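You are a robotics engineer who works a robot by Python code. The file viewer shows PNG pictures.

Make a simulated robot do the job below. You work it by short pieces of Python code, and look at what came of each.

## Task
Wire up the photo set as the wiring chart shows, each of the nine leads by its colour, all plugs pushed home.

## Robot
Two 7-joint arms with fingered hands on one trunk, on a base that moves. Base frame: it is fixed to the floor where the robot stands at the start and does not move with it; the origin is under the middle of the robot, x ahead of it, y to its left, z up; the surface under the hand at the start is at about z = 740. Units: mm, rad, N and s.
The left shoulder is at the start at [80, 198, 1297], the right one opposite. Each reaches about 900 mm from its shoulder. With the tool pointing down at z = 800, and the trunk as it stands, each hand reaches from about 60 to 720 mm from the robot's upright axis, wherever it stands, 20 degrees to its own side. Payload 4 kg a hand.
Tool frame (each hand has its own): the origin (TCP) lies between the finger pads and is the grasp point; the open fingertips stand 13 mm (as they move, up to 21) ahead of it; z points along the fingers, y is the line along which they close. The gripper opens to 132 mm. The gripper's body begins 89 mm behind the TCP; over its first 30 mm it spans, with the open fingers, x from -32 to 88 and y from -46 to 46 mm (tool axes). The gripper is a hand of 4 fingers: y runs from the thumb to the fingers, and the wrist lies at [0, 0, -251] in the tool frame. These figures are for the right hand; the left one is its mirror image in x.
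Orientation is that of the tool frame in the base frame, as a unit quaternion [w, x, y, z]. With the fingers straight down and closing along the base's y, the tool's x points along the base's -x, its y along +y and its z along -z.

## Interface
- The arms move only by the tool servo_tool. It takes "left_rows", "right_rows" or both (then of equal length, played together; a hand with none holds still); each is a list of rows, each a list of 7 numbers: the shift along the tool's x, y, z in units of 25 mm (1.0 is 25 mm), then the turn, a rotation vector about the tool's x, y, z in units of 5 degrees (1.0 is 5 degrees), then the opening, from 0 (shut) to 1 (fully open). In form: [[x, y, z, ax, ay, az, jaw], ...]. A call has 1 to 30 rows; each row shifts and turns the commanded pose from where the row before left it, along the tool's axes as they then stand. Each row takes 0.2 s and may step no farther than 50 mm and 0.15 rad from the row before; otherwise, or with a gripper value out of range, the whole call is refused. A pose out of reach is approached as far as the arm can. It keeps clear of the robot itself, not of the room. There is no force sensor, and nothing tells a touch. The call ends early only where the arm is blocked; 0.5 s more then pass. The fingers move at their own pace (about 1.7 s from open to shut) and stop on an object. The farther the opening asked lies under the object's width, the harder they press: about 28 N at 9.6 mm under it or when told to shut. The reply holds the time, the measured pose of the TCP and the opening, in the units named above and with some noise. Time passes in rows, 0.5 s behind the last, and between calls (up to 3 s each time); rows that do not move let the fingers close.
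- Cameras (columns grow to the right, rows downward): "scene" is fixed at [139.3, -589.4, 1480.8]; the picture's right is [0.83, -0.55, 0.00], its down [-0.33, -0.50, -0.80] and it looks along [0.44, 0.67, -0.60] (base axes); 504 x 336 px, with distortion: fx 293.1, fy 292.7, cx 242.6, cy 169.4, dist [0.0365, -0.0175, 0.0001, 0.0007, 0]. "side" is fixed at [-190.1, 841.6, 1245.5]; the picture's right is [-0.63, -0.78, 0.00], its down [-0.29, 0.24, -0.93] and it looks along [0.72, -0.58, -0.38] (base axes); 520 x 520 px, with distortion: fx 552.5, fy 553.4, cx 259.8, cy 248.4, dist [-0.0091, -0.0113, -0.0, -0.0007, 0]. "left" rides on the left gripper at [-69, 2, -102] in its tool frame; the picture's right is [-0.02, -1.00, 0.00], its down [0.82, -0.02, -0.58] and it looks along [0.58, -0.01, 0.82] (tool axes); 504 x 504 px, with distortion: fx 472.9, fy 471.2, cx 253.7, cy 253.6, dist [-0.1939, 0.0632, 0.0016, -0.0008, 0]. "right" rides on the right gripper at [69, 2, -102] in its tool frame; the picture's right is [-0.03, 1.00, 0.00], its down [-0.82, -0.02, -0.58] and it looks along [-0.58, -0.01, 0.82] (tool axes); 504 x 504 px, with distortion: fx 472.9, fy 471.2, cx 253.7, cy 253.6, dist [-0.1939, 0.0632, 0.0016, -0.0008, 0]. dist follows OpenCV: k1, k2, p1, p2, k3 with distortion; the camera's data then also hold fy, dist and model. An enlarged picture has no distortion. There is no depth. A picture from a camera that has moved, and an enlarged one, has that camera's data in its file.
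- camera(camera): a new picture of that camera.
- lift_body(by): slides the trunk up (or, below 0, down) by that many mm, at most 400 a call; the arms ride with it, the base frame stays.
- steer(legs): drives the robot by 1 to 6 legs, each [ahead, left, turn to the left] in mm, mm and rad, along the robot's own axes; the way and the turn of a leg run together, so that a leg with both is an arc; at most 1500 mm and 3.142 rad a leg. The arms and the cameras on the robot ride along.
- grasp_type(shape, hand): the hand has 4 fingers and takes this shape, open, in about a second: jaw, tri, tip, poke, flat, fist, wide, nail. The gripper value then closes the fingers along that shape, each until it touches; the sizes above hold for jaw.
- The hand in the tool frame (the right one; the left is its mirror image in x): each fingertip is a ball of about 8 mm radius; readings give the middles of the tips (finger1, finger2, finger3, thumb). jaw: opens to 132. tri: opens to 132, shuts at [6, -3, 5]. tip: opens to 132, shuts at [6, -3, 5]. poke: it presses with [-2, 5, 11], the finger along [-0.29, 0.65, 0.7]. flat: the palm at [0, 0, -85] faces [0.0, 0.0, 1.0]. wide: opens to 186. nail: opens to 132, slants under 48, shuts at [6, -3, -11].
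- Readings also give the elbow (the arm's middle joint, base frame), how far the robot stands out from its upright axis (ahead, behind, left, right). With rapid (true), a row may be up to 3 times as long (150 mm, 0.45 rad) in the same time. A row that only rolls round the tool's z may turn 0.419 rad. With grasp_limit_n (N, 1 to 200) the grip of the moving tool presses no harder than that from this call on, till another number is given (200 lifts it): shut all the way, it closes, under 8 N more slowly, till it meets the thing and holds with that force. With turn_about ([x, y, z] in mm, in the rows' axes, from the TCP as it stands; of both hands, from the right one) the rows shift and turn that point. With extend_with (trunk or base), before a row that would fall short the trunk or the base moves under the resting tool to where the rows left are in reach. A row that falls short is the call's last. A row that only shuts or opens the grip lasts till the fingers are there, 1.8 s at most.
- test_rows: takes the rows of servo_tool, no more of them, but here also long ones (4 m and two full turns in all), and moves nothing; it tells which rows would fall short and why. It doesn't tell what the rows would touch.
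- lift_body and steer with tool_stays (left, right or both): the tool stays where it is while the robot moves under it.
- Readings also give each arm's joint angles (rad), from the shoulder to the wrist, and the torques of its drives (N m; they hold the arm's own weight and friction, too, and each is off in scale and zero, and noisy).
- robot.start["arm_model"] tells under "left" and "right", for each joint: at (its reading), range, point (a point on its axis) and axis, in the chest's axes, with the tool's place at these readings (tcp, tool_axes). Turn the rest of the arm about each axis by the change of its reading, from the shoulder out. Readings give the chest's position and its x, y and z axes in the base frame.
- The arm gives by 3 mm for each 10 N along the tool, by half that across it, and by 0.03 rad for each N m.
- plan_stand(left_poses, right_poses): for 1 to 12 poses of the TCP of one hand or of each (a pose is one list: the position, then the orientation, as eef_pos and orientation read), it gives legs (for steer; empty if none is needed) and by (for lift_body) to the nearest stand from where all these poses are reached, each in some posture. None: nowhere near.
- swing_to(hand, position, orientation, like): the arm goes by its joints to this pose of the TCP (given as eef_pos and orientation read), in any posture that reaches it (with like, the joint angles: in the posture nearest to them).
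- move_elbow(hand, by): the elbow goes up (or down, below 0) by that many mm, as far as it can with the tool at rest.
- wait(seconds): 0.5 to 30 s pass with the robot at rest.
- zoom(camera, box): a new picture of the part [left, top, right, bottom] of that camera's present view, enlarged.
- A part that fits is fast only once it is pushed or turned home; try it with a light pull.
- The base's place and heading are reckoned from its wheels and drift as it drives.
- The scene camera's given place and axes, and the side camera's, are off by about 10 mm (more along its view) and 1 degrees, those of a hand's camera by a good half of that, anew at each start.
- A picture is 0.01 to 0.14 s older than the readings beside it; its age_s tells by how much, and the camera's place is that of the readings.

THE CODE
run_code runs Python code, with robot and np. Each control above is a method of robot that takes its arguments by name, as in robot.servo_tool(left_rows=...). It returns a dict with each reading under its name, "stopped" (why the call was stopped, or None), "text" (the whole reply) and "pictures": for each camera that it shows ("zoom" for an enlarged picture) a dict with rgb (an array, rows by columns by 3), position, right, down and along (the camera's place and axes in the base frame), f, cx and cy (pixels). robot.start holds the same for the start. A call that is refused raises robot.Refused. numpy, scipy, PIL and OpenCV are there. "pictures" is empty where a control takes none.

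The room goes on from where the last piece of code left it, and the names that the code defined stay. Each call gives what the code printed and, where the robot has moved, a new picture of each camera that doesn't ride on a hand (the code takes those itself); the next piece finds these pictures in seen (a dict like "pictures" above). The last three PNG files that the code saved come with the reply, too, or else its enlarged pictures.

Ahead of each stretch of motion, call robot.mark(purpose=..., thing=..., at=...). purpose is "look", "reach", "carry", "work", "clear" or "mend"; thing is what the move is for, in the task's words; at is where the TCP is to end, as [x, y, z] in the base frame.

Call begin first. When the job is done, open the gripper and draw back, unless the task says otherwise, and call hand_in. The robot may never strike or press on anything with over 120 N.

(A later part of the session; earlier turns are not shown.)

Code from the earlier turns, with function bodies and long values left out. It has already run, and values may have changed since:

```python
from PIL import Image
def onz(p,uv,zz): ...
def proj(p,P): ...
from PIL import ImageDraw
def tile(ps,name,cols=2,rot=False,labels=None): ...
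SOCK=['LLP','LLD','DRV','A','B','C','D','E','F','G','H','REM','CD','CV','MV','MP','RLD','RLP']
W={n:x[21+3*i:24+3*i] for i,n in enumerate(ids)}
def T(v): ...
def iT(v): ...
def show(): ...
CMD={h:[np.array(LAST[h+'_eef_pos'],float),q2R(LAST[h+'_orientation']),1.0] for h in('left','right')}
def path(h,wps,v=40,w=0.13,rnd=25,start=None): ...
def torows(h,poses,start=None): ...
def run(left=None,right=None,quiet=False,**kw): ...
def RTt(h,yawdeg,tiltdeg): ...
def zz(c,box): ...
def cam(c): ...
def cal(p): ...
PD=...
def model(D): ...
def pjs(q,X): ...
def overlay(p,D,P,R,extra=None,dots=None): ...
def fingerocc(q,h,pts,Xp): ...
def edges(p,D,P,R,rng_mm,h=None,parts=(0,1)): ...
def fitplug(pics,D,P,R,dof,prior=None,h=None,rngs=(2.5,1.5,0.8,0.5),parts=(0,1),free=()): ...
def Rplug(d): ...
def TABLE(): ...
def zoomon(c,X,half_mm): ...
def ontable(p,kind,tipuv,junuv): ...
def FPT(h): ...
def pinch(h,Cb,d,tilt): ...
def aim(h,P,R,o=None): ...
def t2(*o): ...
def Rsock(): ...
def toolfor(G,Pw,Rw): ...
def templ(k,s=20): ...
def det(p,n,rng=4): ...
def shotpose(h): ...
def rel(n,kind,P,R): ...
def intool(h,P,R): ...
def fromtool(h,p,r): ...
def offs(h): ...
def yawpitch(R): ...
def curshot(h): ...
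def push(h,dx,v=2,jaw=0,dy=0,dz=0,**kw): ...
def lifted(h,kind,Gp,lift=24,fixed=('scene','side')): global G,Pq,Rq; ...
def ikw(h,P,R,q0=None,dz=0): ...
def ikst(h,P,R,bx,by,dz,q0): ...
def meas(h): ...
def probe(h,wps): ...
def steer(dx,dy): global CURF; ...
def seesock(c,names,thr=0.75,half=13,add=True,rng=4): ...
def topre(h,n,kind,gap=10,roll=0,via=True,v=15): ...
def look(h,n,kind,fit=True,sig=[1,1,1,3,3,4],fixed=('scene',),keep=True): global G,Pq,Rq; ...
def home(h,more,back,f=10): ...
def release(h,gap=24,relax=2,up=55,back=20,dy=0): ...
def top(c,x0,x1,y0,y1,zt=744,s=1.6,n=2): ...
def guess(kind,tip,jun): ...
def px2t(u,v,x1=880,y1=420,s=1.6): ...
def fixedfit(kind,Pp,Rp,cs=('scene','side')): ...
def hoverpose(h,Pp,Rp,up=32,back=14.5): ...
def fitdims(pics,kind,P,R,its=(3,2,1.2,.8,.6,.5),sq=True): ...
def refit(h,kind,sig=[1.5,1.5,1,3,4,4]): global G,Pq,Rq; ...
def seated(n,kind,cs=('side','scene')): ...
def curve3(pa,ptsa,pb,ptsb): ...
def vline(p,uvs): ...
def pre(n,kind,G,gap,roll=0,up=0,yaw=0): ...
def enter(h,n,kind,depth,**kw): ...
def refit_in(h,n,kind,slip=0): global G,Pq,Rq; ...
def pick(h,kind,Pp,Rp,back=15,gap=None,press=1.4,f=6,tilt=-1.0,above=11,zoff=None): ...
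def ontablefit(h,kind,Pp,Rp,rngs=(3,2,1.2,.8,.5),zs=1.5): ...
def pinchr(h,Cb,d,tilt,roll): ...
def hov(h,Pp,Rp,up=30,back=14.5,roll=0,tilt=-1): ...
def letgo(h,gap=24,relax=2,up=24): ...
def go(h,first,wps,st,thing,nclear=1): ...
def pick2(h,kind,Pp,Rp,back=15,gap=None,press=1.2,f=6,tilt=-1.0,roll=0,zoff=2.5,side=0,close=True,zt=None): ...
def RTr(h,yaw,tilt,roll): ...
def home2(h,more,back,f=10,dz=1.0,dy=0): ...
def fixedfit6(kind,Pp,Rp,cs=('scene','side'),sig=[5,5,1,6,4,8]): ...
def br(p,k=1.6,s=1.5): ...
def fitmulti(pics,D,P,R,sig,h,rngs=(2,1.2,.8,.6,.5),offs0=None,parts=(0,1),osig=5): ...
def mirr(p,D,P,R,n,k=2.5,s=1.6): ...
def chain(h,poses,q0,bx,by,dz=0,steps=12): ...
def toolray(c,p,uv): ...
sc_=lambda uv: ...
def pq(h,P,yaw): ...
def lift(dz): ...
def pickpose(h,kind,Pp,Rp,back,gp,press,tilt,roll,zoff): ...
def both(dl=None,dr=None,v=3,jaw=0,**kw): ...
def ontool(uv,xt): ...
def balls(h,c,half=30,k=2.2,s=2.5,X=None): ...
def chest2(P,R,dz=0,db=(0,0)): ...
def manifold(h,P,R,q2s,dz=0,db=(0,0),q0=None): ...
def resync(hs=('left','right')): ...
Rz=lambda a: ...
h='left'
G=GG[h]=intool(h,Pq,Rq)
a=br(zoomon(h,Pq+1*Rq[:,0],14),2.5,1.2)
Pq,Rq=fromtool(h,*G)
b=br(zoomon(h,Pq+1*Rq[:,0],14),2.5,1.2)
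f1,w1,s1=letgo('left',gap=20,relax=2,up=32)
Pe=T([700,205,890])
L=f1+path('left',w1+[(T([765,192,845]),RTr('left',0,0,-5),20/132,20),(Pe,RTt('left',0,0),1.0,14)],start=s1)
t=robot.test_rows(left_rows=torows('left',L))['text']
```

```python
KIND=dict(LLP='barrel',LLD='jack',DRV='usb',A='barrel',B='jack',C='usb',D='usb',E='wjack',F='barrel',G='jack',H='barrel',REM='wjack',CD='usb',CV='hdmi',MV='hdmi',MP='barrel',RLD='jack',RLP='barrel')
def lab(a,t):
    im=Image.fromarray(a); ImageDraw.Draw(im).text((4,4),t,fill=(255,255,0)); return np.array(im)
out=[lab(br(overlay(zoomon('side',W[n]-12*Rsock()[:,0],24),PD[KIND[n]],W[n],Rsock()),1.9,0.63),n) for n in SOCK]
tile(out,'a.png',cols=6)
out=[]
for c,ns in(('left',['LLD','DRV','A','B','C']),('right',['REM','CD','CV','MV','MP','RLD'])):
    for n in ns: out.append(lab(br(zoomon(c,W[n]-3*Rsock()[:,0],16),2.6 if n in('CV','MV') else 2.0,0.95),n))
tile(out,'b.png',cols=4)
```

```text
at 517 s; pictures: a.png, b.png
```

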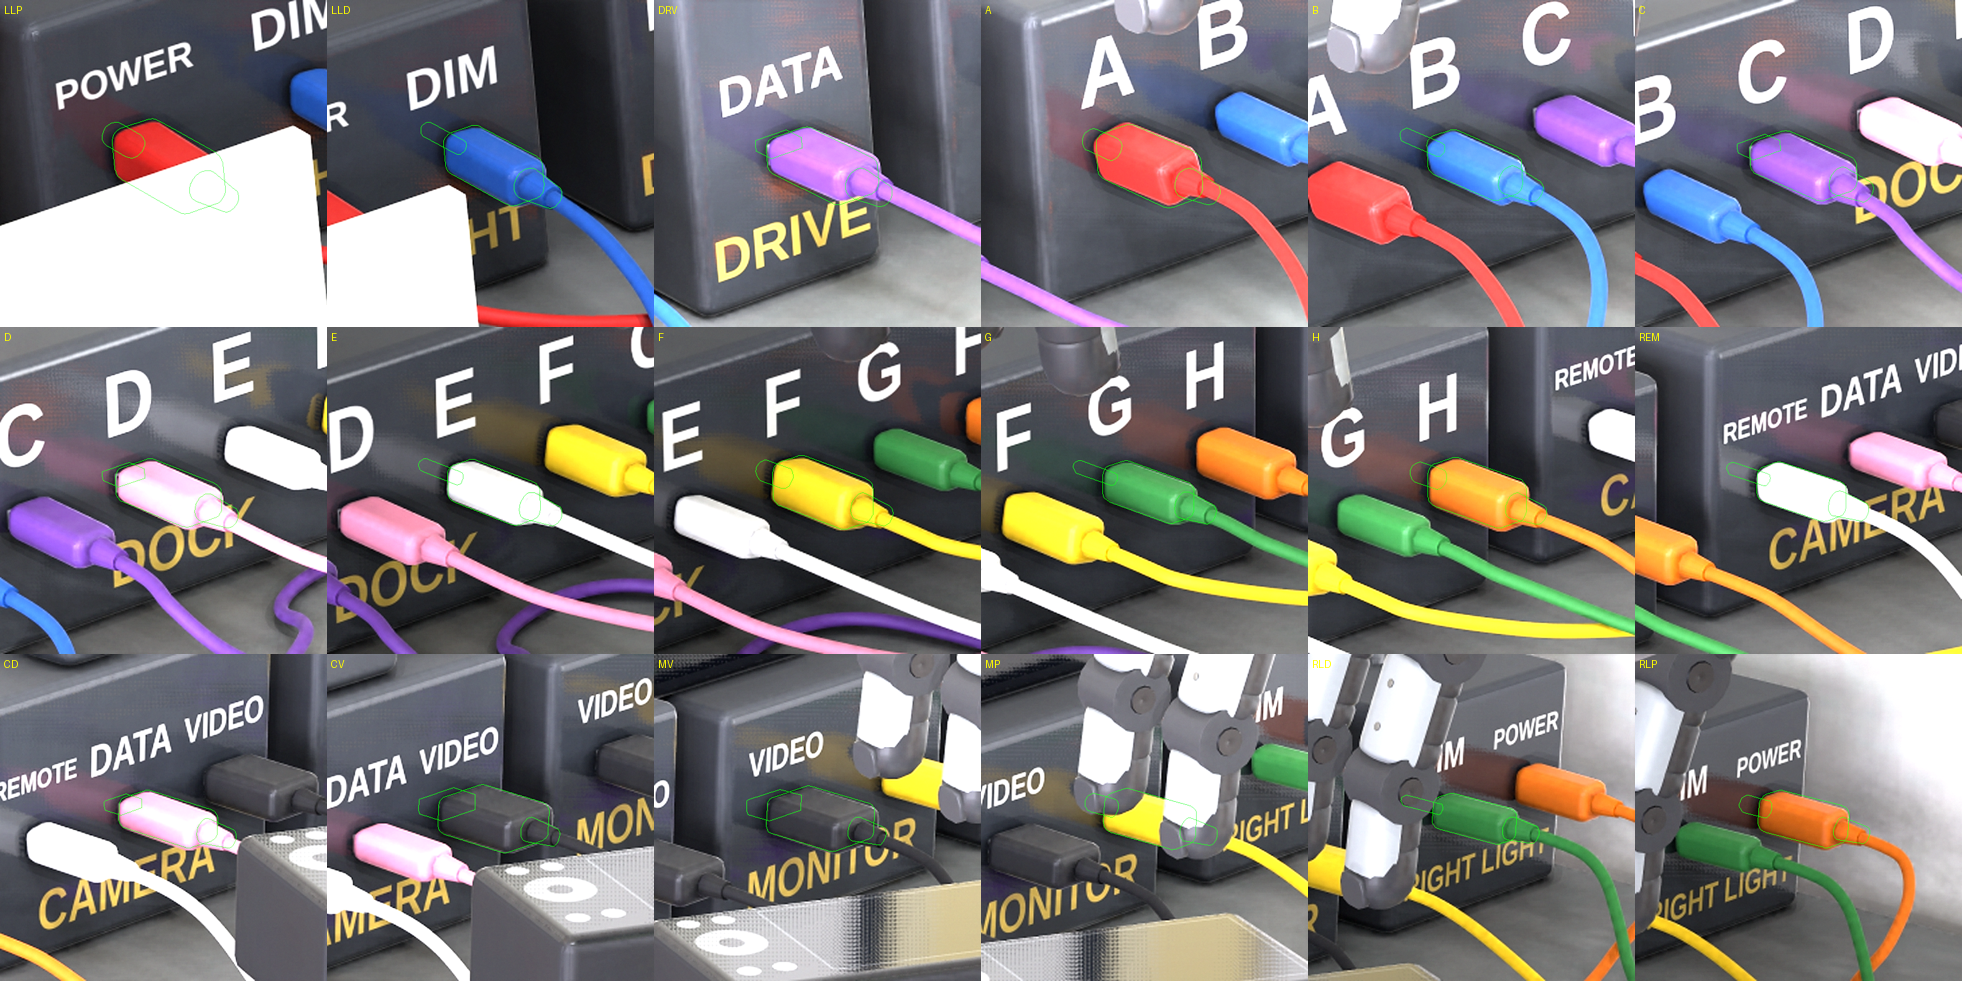

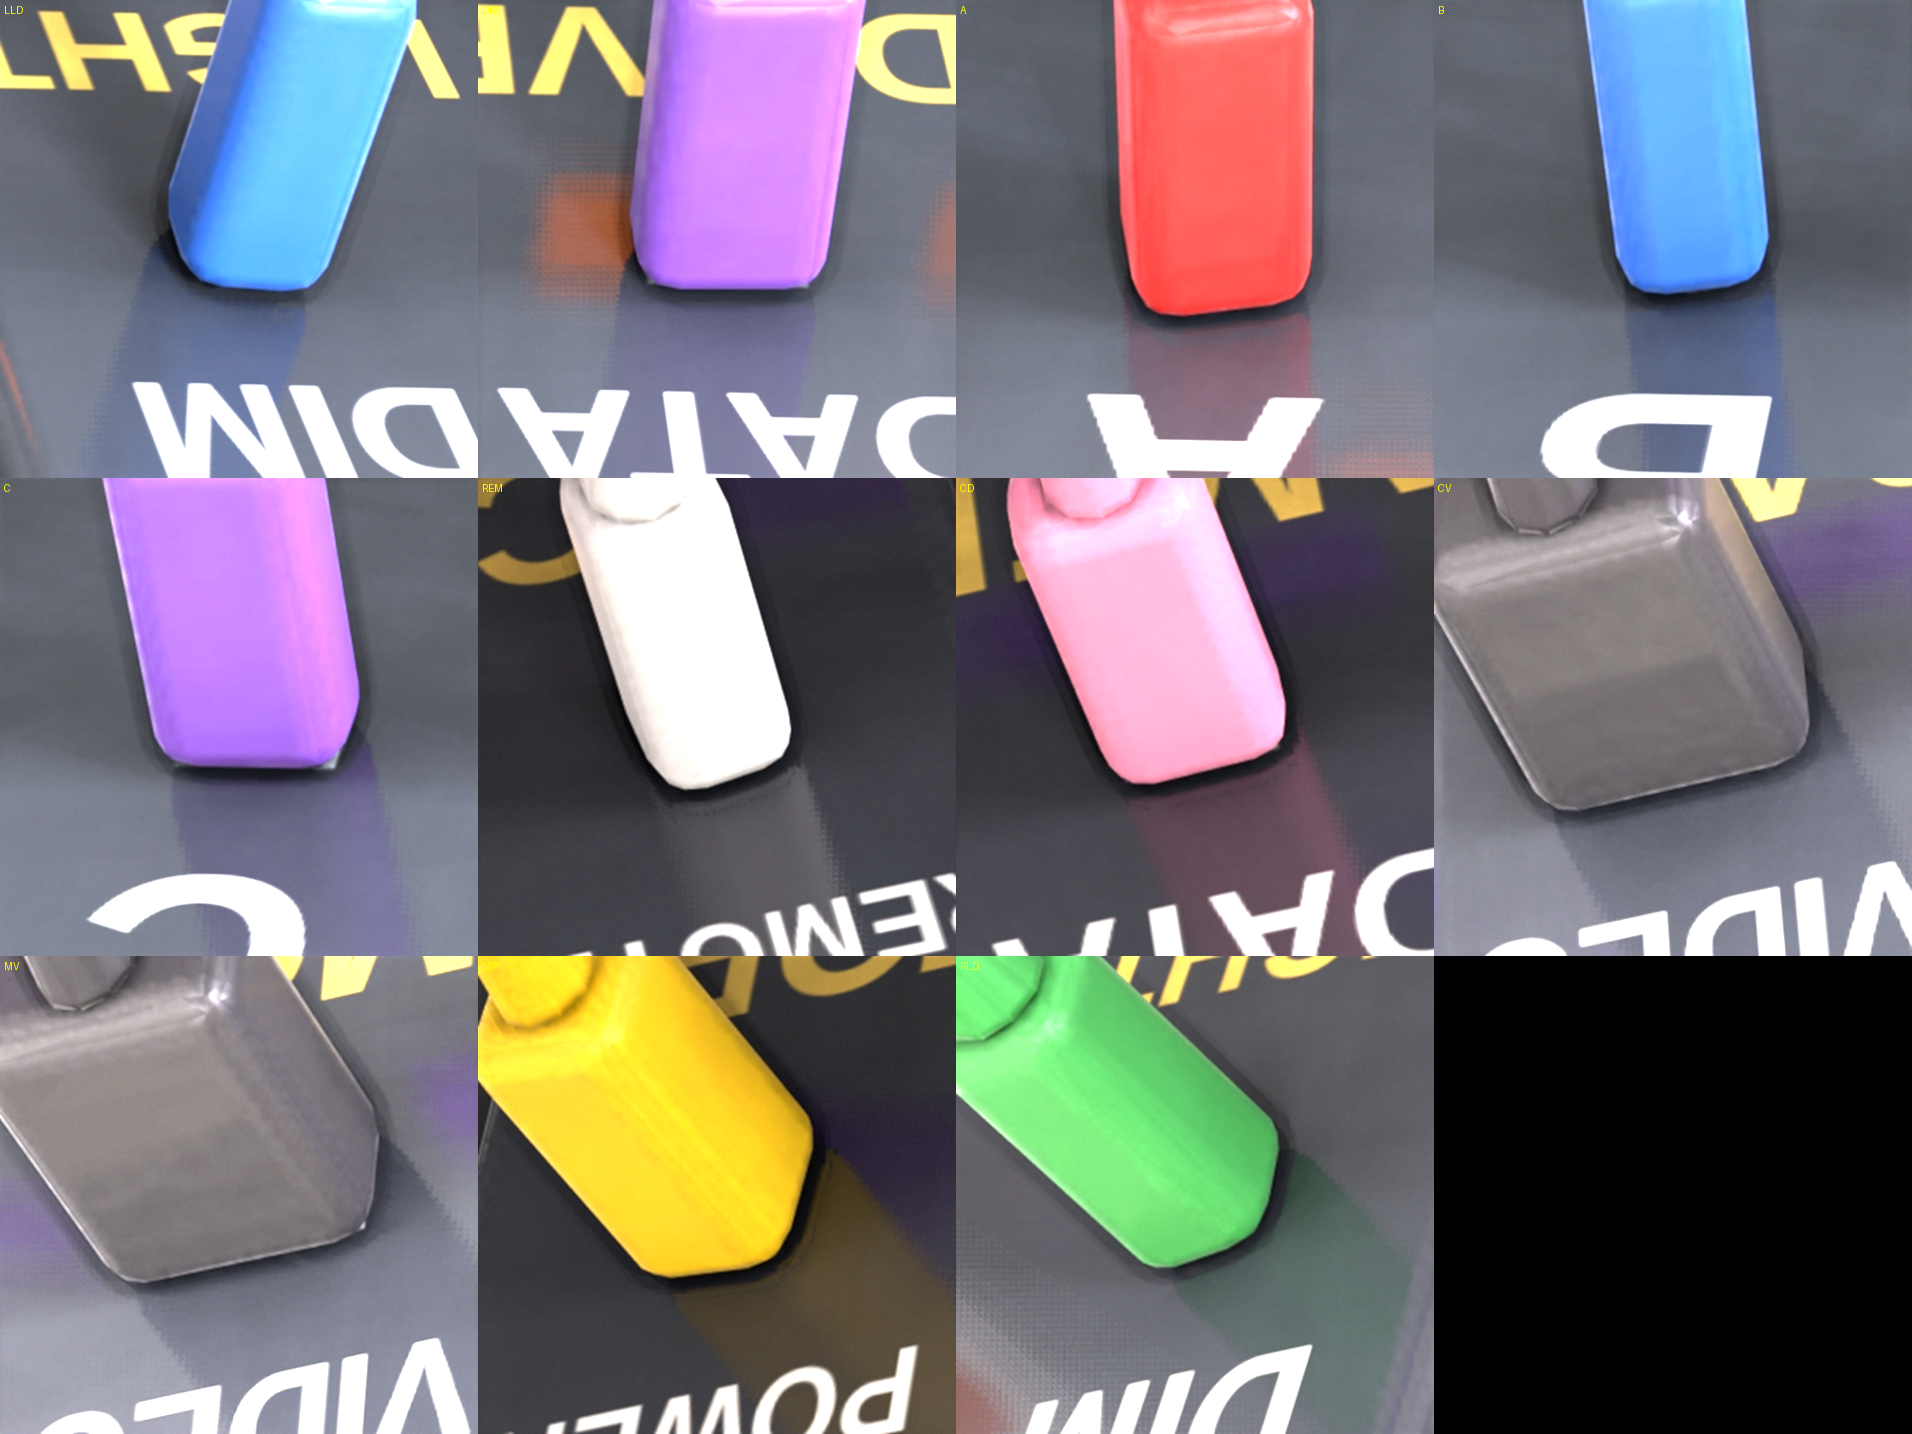

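```python
p=zoomon('side',T([590,250,750]),110); q=cal(p); im=Image.fromarray(br(p,1.5,1.7)); Dr=ImageDraw.Draw(im)
for k in ['da','db','dc','dd','ca','cb','cc','cd','ce','cf']:
    u,v=(pjs(q,np.array([W[k]]))[0]+.5)*1.7-.5; Dr.ellipse([u-3,v-3,u+3,v+3],fill=(0,255,0))
a=np.array(im)
p=cam('right'); q=cal(p); im=Image.fromarray(br(p,1.5,1.75)); Dr=ImageDraw.Draw(im)
uv=[tuple((proj(q,T([x,y,812.5]))+.5)*1.75-.5) for x,y in[(731,-65),(686,-159),(638,-136),(685,-44),(731,-65)]]; Dr.line(uv,fill=(0,255,0))
cc=np.array([iT(onz(q,(np.array(u)+.5)/1.8-.5,812.5)) for u in[(1360-907,346),(1768-907,375),(1712-907,543),(1346-907,522)]]); v=(cc[0]+cc[3]-cc[1]-cc[2]); print(cc.mean(0),np.degrees(np.arctan2(v[1],v[0])))
tile([a,np.array(im)],'a.png')
tile([np.array(Image.fromarray(np.asarray(robot.start['pictures'][c]['rgb']).astype(np.uint8)).resize((780,int(780*robot.start['pictures'][c]['rgb'].shape[0]/robot.start['pictures'][c]['rgb'].shape[1])))) for c in('side','scene')],'b.png')
```

```text
[ 674.98 -112.66  812.5 ] -114.53631020677238
at 517 s; pictures: a.png, b.png
```

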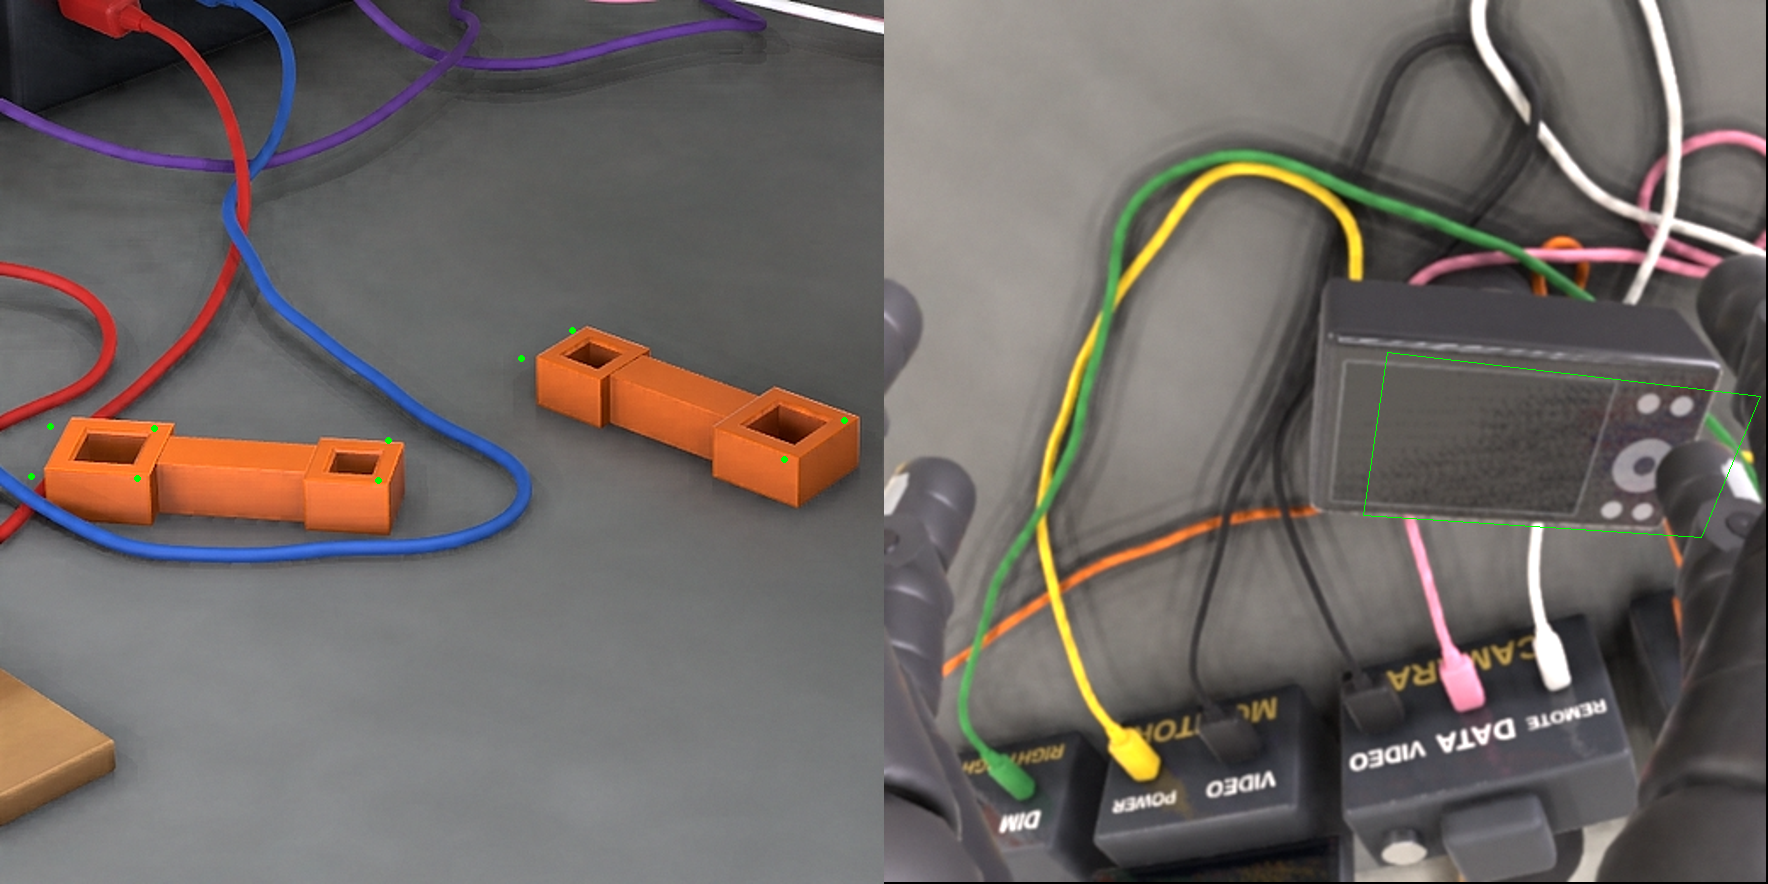

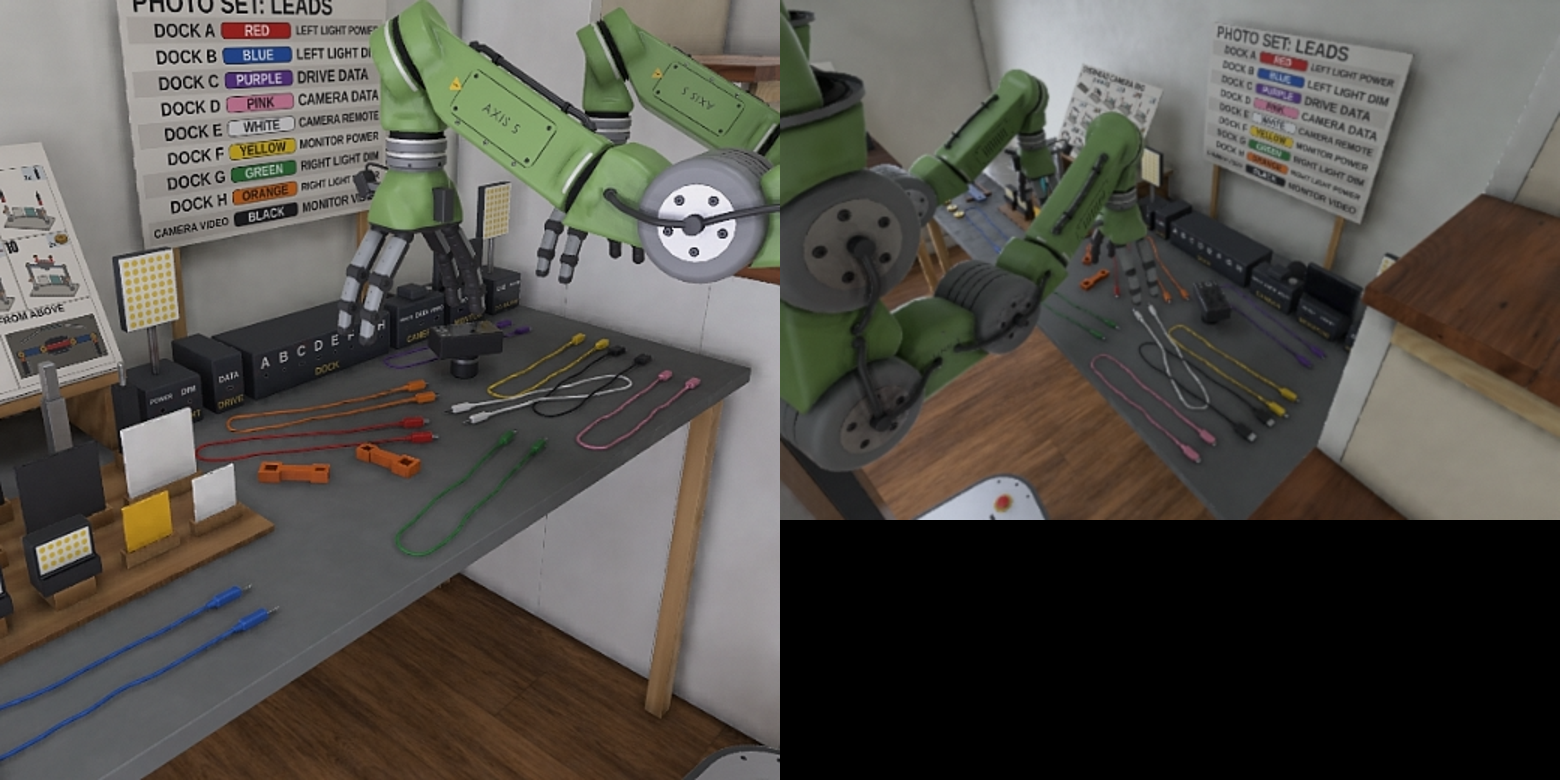

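```python
robot.mark(purpose='clear',thing='the wired photo set',at=(CMD['left'][0]+T([-200,0,0])).tolist())
r=steer(-200,0); show()
tile([br(zz('side',[70,170,390,380]),1.3,1.8),br(zz('scene',[190,110,390,260]),1.5,1.8)],'a.png')
out=[lab(br(overlay(zoomon('side',W[n]-12*Rsock()[:,0],24),PD[KIND[n]],W[n],Rsock()),1.9,0.63),n) for n in SOCK]
tile(out,'b.png',cols=6)
```

```text
base [43.74 87.79] heading 0.116 stopped None err [array([ 0.73, -0.73, -1.7 ]), array([ 1.86,  1.93, -3.  ])]
left [496.43 203.87 888.3 ] x [ 1.    0.01 -0.  ] z [-0. -0. -1.] gap 132.1 q [-0.23 -0.54  1.53  0.88  0.9  -2.38 -0.45]
right [ 410.51 -144.39  879.  ] x [-0.95  0.32  0.  ] z [-0.01 -0.   -1.  ] gap 126.7 q [ 0.13 -0.77  1.23  1.55  1.99  2.7   0.63]
t 518.6 stopped None base [34.0, 92.0, 0.116] chest [42.1, 94.7, 1290.0]
at 519 s; pictures: scene, side, a.png, b.png
```

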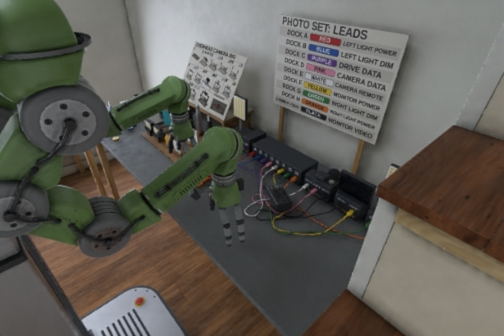

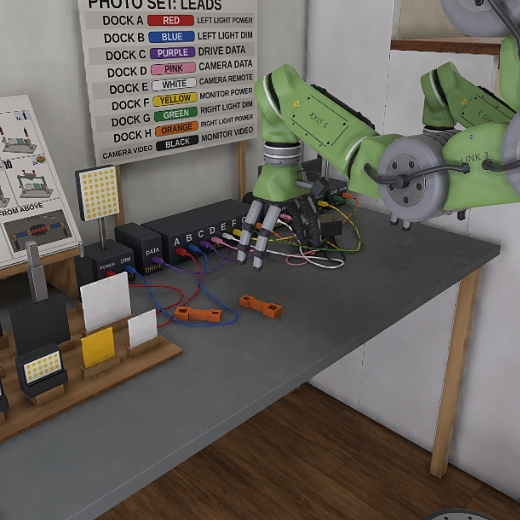

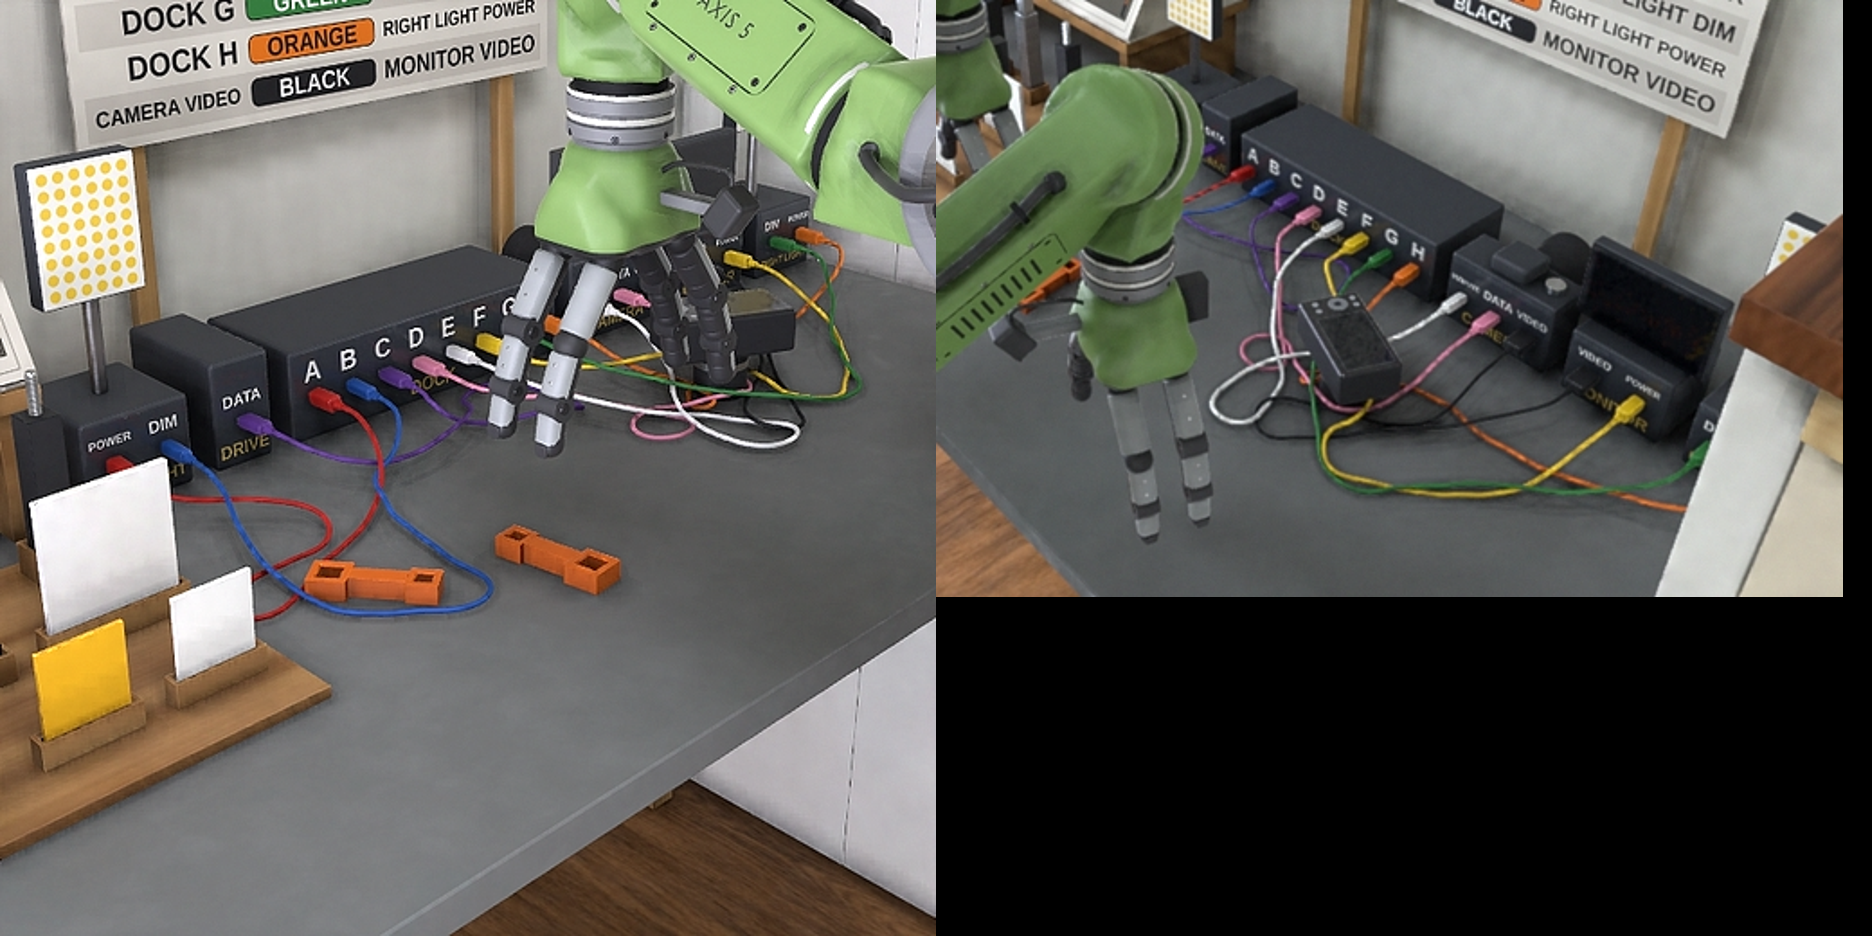

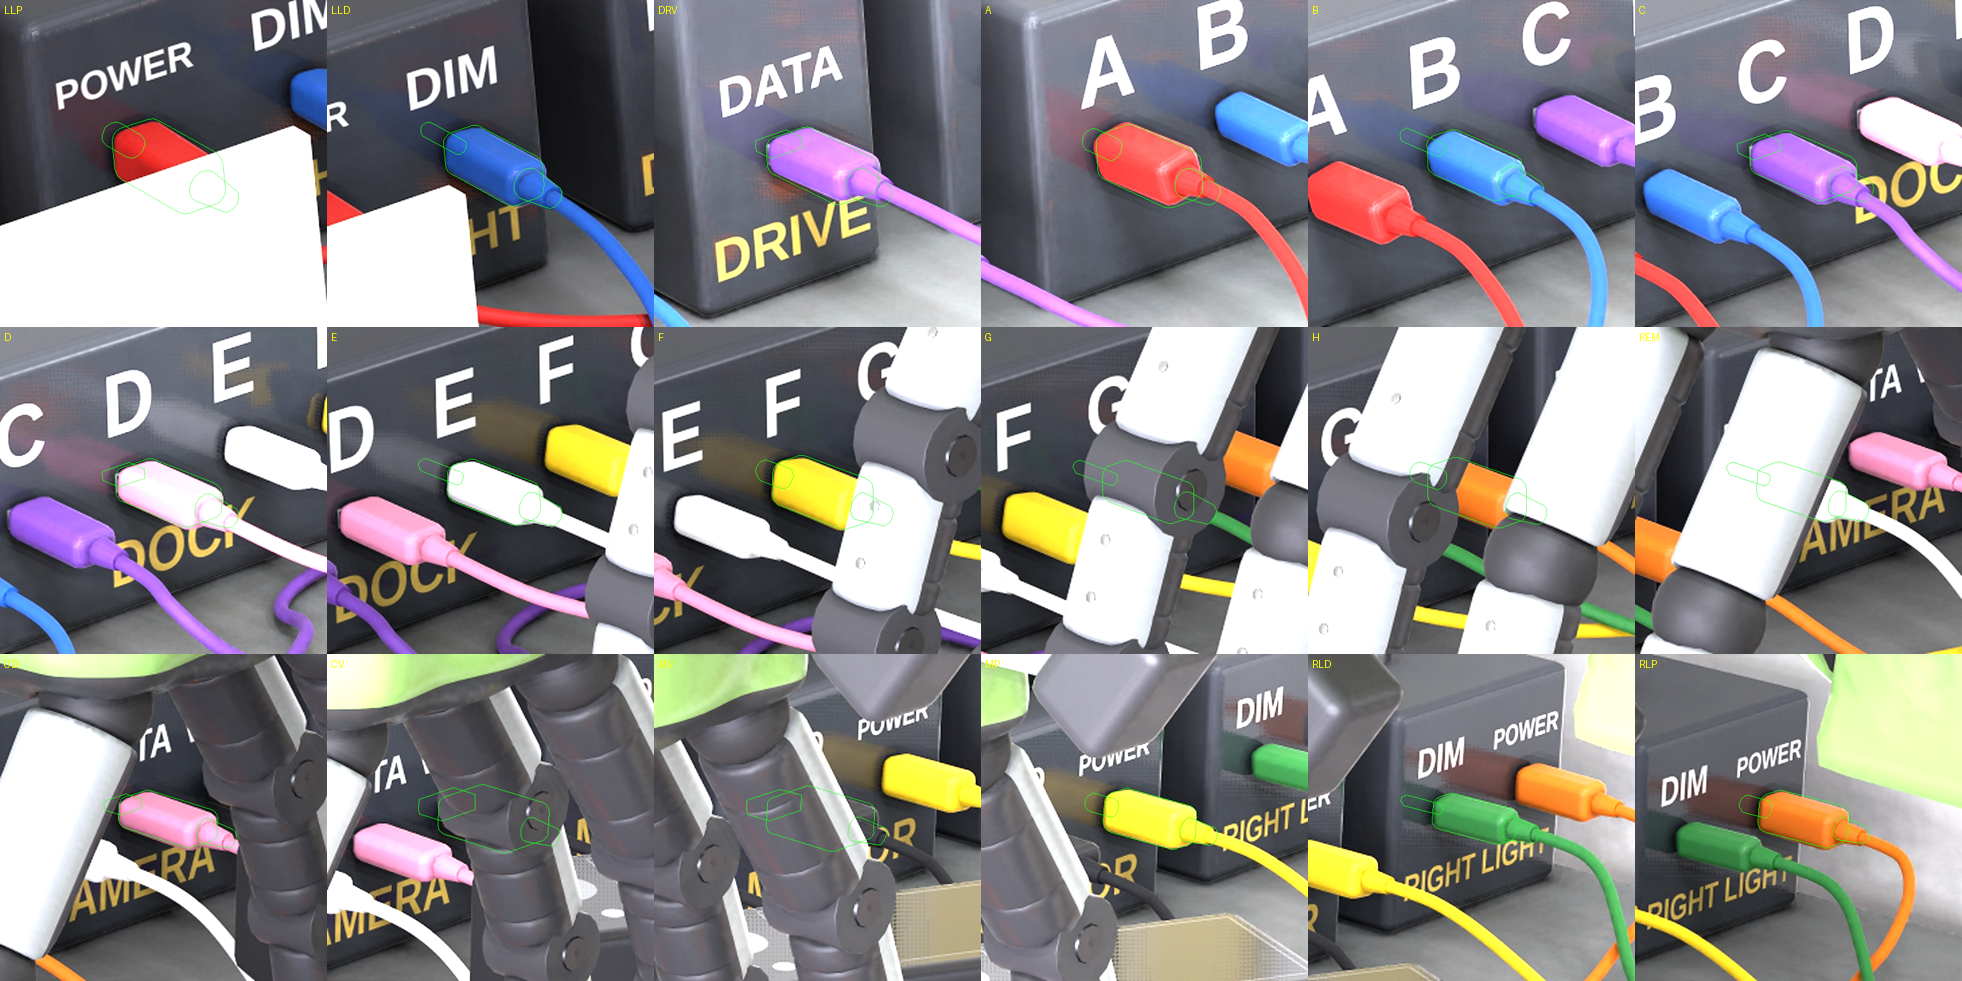

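Request:
hand_in()

```text
Handed in.
```

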